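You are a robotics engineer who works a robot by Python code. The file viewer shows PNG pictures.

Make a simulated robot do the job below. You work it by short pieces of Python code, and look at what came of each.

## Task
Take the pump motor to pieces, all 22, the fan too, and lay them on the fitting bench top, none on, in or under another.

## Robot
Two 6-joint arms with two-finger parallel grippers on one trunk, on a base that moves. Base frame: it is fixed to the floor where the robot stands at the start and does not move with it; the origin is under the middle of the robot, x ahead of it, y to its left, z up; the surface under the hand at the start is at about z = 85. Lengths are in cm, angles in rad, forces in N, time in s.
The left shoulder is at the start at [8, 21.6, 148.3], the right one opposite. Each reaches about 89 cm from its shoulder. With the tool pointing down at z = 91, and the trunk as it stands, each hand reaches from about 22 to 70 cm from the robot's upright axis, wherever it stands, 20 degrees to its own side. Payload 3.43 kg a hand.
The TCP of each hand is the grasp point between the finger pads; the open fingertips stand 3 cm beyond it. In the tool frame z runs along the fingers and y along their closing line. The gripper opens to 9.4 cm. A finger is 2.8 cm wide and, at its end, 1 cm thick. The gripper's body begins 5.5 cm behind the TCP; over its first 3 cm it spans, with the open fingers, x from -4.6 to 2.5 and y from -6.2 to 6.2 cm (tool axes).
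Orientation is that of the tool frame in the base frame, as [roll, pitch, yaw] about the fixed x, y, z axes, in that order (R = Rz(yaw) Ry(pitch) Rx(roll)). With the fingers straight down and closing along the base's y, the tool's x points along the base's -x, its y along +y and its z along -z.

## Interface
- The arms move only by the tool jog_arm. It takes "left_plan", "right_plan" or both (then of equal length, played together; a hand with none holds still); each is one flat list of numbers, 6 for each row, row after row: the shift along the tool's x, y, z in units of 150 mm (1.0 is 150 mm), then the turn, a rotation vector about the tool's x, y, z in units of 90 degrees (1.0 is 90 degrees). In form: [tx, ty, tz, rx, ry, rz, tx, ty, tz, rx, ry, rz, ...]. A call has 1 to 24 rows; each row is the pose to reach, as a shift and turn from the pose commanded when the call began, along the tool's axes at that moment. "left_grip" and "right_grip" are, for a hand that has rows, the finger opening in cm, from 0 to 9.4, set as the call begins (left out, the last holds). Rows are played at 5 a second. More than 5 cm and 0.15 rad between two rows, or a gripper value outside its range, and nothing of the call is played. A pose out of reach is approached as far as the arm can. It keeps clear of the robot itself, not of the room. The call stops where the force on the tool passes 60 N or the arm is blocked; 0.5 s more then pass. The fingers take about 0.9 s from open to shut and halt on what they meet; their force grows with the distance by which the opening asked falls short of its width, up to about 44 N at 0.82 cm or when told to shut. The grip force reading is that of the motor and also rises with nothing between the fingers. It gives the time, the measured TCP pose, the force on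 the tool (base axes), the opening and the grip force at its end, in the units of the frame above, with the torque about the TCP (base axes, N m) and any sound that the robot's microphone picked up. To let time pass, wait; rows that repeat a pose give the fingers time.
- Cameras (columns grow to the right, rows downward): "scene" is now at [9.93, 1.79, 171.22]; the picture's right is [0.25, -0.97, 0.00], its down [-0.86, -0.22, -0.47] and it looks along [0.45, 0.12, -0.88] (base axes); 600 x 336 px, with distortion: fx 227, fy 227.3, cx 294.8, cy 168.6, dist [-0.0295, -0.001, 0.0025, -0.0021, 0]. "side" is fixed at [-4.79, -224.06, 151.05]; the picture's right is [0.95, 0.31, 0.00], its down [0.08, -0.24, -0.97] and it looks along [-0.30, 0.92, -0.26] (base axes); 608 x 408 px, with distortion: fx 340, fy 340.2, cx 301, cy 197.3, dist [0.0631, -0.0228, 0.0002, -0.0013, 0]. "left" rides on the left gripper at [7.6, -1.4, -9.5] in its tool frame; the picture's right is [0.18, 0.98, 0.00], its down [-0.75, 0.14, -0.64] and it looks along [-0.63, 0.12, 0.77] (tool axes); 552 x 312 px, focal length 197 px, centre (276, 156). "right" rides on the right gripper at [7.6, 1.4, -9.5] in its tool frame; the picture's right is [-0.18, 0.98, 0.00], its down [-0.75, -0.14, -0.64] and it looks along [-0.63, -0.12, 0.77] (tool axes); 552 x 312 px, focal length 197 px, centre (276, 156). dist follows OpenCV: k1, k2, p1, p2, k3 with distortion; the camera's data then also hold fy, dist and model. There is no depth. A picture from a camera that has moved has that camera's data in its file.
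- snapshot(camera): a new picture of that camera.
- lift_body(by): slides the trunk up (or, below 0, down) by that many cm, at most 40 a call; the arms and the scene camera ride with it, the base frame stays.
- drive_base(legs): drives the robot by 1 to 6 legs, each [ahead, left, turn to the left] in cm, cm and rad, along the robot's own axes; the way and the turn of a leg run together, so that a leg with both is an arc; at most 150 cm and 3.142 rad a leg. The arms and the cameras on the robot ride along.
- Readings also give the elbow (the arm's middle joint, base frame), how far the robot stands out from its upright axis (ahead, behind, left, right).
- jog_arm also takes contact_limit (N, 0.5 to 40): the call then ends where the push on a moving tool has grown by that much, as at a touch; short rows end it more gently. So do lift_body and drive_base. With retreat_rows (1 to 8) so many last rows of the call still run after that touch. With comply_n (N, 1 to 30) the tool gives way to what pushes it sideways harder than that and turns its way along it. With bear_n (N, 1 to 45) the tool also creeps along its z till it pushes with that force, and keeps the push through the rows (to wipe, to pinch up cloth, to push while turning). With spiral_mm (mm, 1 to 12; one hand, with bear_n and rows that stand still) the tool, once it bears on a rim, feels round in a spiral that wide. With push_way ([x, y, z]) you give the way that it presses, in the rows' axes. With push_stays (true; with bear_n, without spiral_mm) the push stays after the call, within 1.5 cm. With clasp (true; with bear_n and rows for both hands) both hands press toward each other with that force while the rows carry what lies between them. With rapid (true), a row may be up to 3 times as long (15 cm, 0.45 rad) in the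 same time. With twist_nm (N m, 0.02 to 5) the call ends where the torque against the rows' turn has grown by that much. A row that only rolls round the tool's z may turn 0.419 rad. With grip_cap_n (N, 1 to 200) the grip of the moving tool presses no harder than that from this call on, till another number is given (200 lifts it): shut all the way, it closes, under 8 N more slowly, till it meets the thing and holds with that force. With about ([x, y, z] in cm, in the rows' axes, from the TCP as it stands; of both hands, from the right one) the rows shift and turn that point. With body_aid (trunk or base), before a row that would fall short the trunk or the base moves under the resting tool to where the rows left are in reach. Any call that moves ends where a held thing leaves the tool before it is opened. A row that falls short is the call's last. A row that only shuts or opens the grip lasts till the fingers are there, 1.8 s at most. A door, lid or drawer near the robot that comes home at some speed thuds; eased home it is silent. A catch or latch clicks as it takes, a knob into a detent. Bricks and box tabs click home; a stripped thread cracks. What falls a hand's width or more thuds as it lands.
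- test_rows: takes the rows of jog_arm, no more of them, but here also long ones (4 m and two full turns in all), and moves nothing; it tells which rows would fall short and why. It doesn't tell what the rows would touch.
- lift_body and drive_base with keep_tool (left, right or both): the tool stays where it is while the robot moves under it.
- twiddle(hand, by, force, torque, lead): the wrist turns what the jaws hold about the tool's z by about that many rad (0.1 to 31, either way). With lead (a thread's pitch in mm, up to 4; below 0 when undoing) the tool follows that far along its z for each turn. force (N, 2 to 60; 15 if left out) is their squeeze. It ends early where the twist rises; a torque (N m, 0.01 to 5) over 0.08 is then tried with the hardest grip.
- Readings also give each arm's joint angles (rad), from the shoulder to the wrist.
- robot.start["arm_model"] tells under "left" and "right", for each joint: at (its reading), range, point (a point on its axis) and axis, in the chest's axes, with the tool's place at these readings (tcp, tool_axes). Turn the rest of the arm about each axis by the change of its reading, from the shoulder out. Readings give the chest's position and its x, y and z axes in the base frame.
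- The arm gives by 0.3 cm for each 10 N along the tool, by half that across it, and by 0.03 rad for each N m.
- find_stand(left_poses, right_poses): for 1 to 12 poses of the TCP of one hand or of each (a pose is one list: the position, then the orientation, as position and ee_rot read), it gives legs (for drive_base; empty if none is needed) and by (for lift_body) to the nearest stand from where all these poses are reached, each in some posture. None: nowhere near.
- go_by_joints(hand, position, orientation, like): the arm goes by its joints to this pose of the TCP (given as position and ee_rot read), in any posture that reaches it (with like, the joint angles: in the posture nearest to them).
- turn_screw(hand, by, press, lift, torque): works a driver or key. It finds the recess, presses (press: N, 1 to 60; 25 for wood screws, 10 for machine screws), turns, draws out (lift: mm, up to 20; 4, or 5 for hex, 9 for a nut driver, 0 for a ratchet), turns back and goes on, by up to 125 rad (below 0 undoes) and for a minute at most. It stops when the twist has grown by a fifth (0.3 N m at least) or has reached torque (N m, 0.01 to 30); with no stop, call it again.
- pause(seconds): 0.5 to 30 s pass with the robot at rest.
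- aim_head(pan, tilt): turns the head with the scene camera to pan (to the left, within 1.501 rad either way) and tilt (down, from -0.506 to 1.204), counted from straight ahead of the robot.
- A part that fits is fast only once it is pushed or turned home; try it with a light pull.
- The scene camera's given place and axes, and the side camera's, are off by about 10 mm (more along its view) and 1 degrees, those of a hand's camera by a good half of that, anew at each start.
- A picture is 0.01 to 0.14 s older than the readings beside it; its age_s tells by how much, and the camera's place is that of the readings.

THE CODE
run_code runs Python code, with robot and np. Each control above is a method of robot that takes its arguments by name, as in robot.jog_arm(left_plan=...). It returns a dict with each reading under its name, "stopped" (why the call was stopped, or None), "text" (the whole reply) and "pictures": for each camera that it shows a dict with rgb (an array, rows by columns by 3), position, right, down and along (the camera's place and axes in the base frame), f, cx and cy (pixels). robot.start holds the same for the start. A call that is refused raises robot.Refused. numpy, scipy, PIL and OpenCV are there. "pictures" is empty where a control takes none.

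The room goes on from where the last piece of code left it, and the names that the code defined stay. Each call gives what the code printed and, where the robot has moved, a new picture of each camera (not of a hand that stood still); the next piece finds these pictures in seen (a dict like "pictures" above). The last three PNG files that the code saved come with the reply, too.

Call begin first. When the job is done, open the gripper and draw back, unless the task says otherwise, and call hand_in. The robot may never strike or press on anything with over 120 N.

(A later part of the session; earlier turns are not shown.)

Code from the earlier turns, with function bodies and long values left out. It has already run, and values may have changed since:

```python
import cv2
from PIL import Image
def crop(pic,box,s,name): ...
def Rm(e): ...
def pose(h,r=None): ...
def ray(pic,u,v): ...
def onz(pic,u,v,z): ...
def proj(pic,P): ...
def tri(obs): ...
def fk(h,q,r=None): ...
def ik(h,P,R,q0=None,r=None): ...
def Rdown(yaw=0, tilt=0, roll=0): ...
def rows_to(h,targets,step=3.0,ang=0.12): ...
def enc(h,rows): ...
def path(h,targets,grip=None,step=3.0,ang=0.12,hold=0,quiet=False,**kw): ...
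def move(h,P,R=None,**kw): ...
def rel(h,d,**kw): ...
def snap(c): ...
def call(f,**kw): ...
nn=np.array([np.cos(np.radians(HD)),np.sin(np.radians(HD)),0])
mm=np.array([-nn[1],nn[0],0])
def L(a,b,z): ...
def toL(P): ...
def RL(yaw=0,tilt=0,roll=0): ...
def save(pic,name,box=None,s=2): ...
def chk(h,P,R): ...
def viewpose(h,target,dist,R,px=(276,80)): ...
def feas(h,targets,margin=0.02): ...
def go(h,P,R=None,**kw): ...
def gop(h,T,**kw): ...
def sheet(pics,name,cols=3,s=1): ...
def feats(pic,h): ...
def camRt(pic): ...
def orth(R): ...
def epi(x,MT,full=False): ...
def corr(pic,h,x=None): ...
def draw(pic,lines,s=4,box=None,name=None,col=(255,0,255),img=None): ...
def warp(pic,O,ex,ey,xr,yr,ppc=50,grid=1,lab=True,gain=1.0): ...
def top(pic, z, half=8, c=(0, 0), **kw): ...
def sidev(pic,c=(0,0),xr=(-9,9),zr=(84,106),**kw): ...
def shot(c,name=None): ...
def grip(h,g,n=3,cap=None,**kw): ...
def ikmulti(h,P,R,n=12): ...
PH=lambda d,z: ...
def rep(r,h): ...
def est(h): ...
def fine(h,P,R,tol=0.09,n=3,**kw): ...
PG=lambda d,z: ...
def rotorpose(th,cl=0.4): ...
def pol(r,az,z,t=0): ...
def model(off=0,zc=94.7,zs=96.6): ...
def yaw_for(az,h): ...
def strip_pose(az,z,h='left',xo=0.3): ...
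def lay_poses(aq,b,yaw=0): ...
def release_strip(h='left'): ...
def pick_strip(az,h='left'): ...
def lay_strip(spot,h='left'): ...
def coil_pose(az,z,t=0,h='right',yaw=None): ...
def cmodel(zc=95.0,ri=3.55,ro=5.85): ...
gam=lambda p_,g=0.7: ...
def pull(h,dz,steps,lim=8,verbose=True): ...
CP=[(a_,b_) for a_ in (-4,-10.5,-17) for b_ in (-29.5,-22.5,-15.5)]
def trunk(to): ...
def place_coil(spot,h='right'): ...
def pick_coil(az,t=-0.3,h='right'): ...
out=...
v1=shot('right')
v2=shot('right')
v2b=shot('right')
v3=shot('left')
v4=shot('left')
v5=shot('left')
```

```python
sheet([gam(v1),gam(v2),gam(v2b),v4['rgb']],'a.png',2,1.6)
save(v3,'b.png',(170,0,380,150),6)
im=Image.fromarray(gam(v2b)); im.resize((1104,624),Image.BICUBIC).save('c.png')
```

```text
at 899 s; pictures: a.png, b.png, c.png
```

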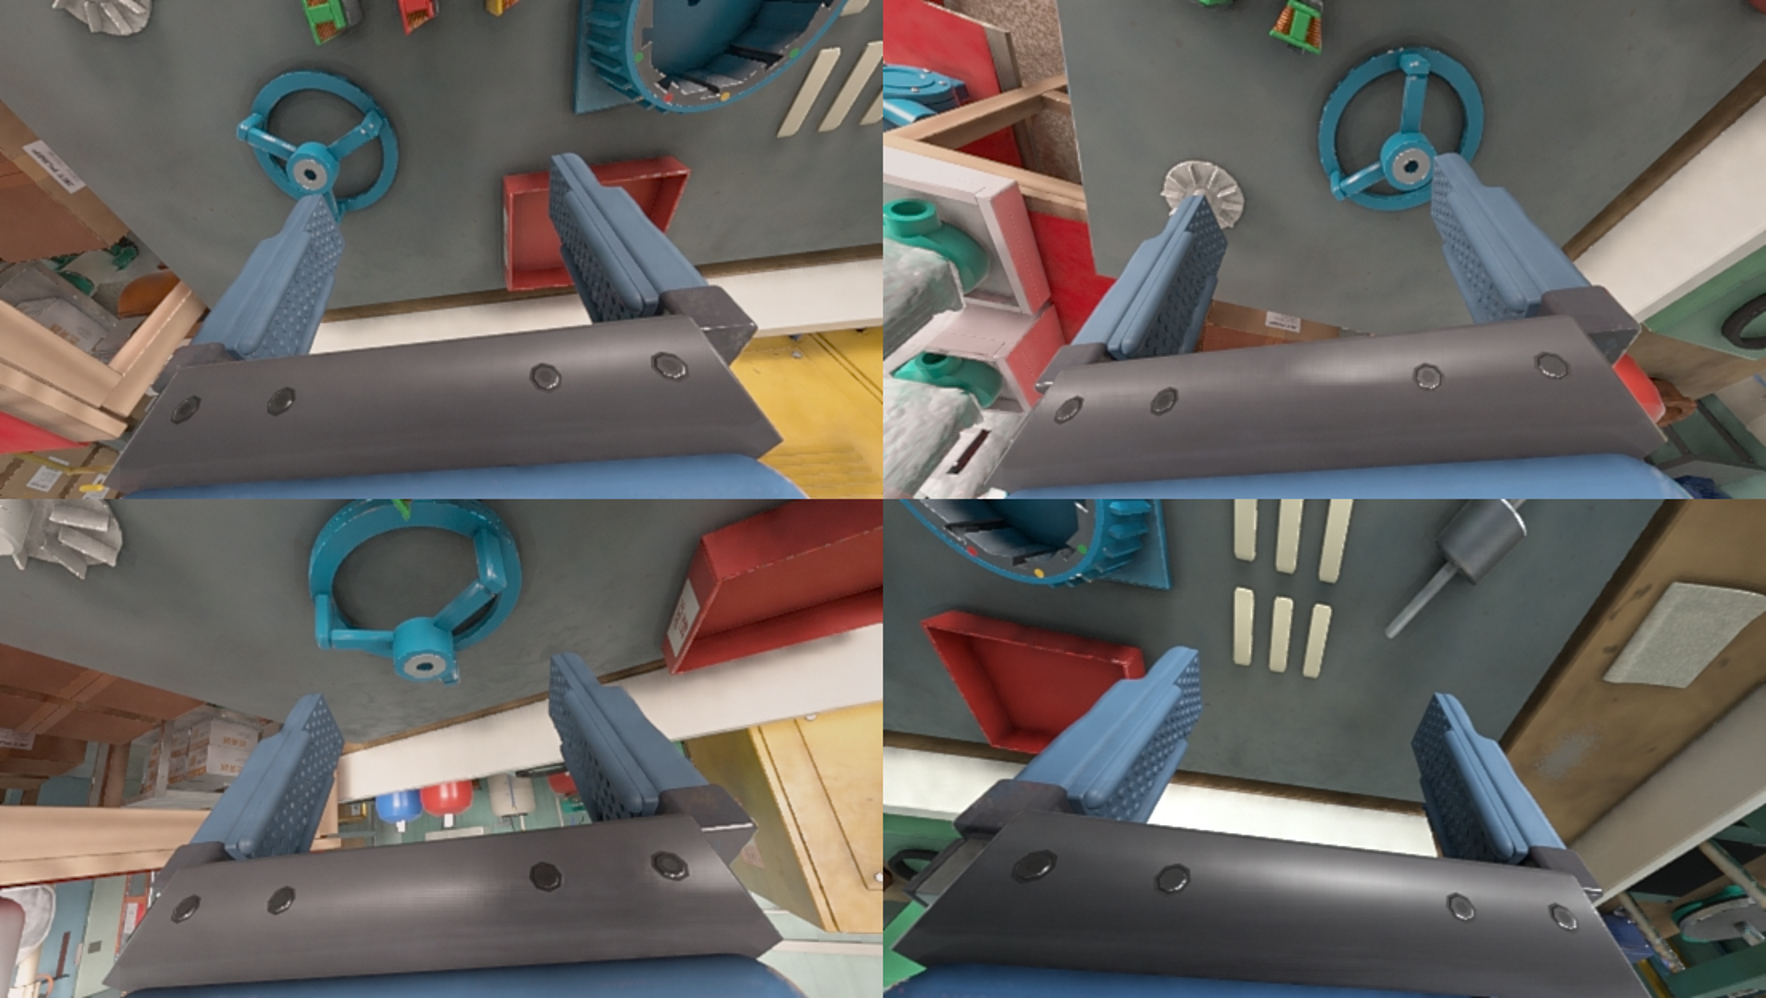

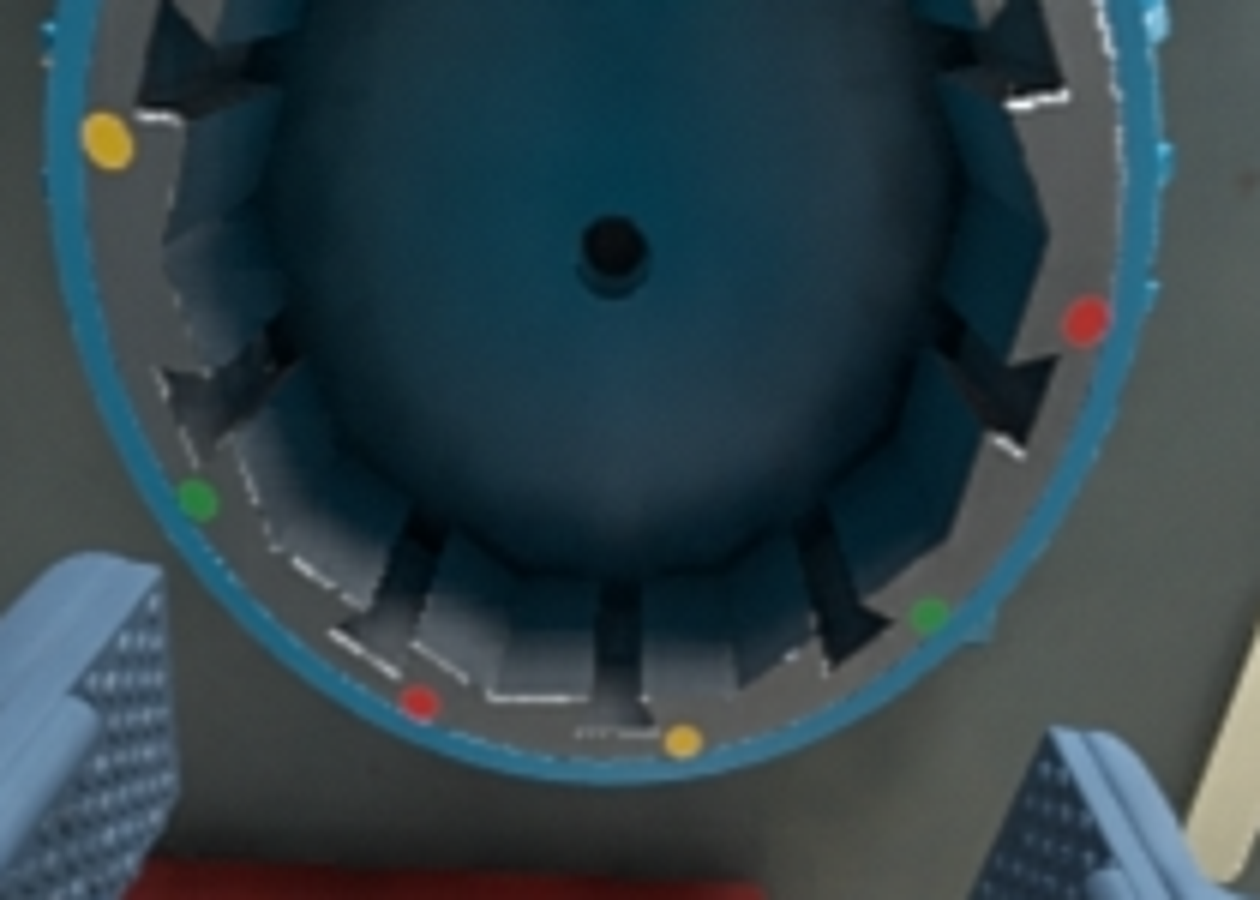

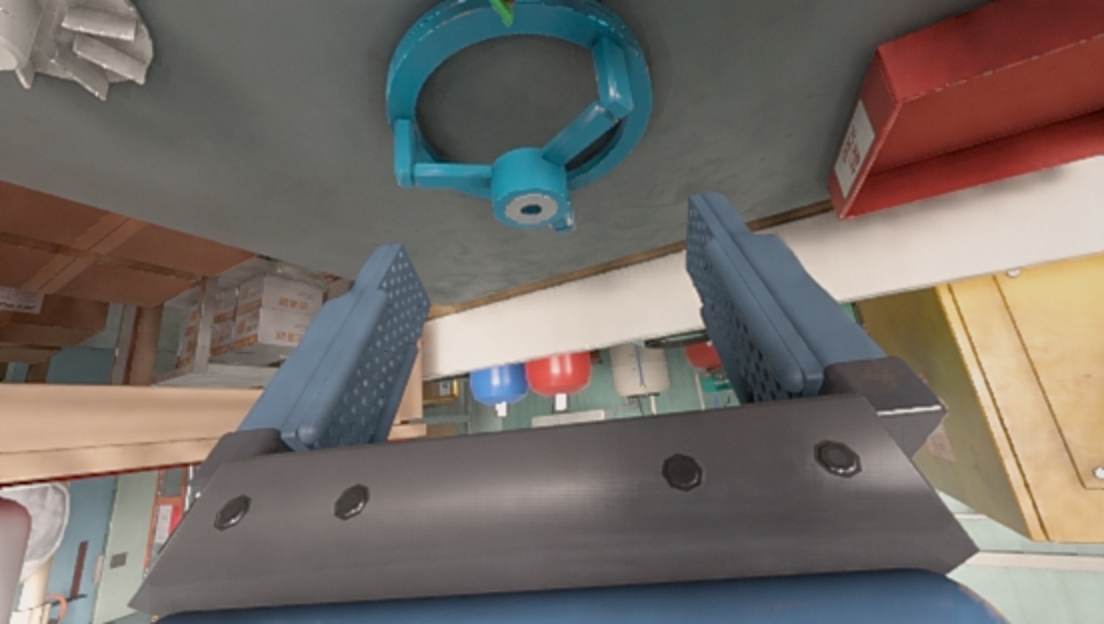

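```python
gop('left',[(L(2,28,116),RL(0,30)),(L(-14,42,120),RL(15,60))],grip=9.4)
gop('right',[(L(-14,-42,120),RL(-15,60))],grip=9.4)
s1=shot('scene'); r=call('pause',seconds=8); s2=shot('scene')
print(r['left_finger_gap'],r['right_finger_gap'],r['left_mean force'],r['right_mean force'])
Image.fromarray(warp(s2,L(0,0,85),-mm,nn,(-62,75),(-30,42),ppc=12,grid=0)).save('a.png')
print(np.abs(cv2.blur(s1['rgb'],(3,3)).astype(int)-cv2.blur(s2['rgb'],(3,3)))[140:255,170:460].max())
```

```text
t902 left L [-13.6   41.89 120.32] yaw 14.5 tilt 59.6 roll 0.4 F [ 0.   0.5 -0.4] T [0.03 0.04 0.  ] gap 9.37 gf 0.1 
t904 right L [-13.99 -41.94 119.99] yaw -14.8 tilt 59.9 roll -0.1 F [-0.3  0.1  0.2] T [-0.   -0.04 -0.01] gap 9.39 gf 0.1 
9.37 9.39 [0.15, -0.06, 0.02] [0.07, 0.02, 0.04]
34
at 912 s; pictures: scene, right, left, side, a.png
```

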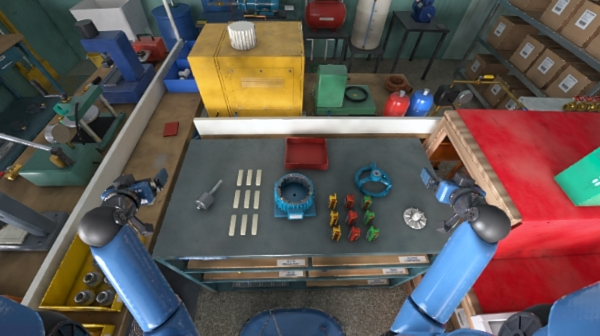

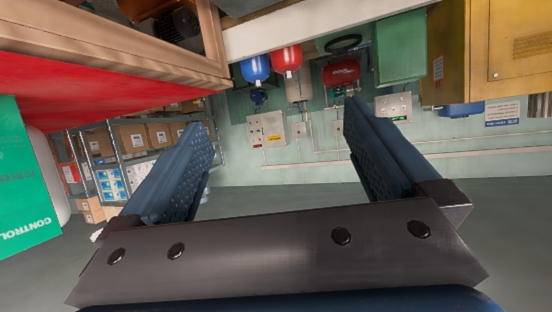

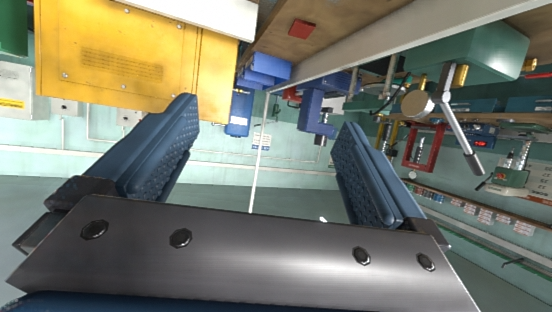

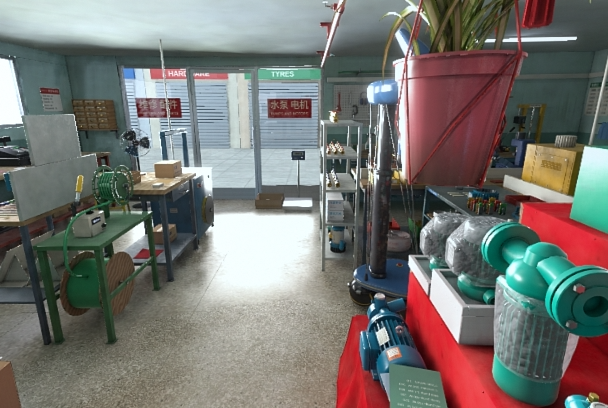

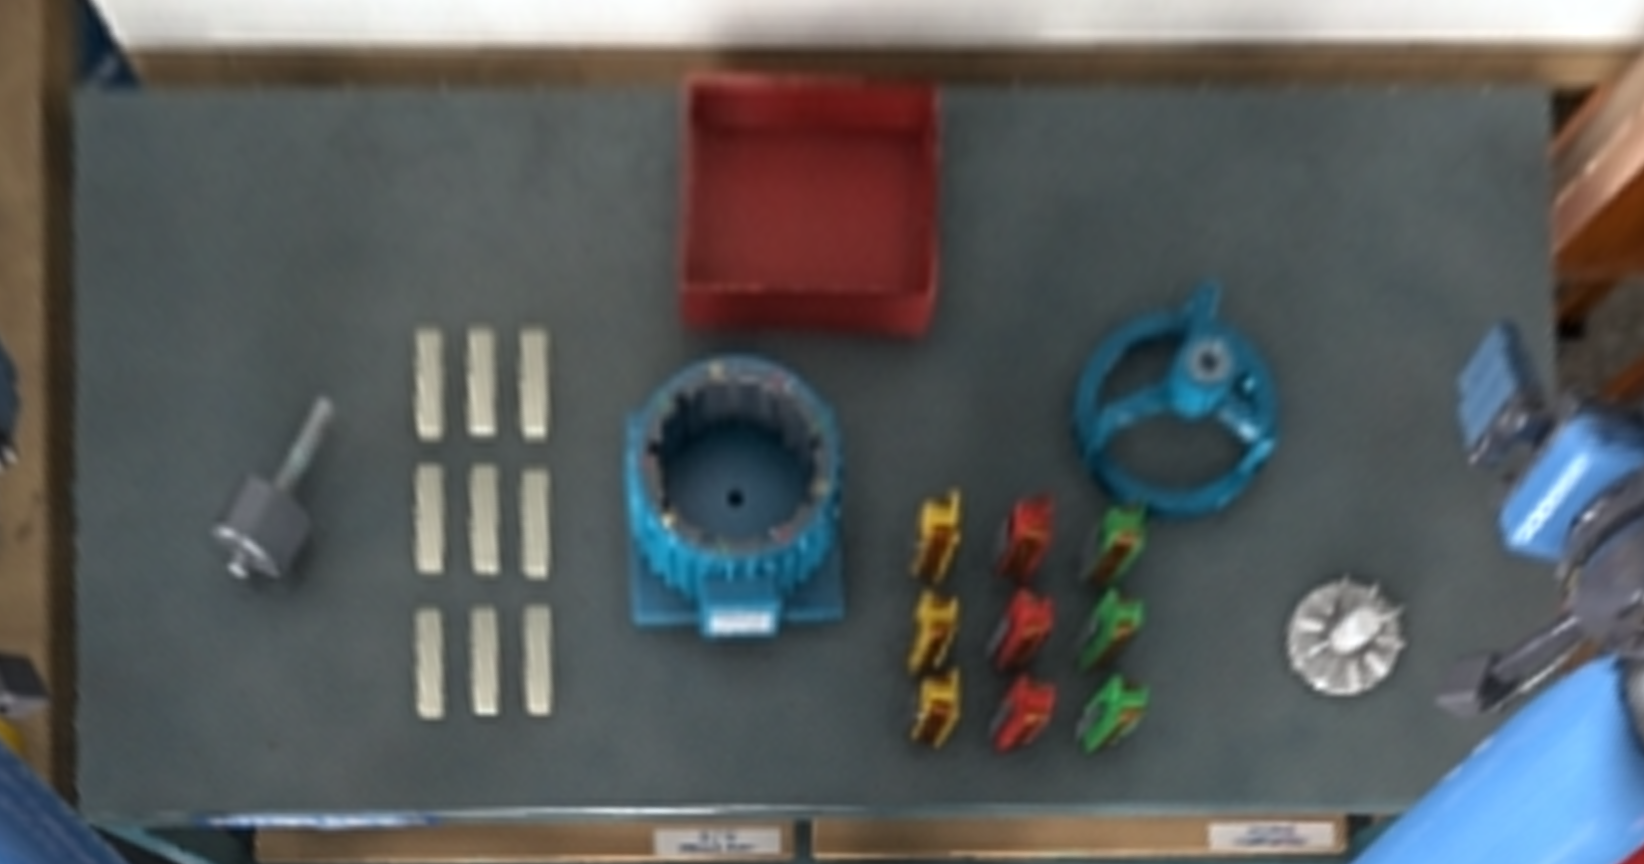

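Request:
hand_in()

```text
Handed in.
```

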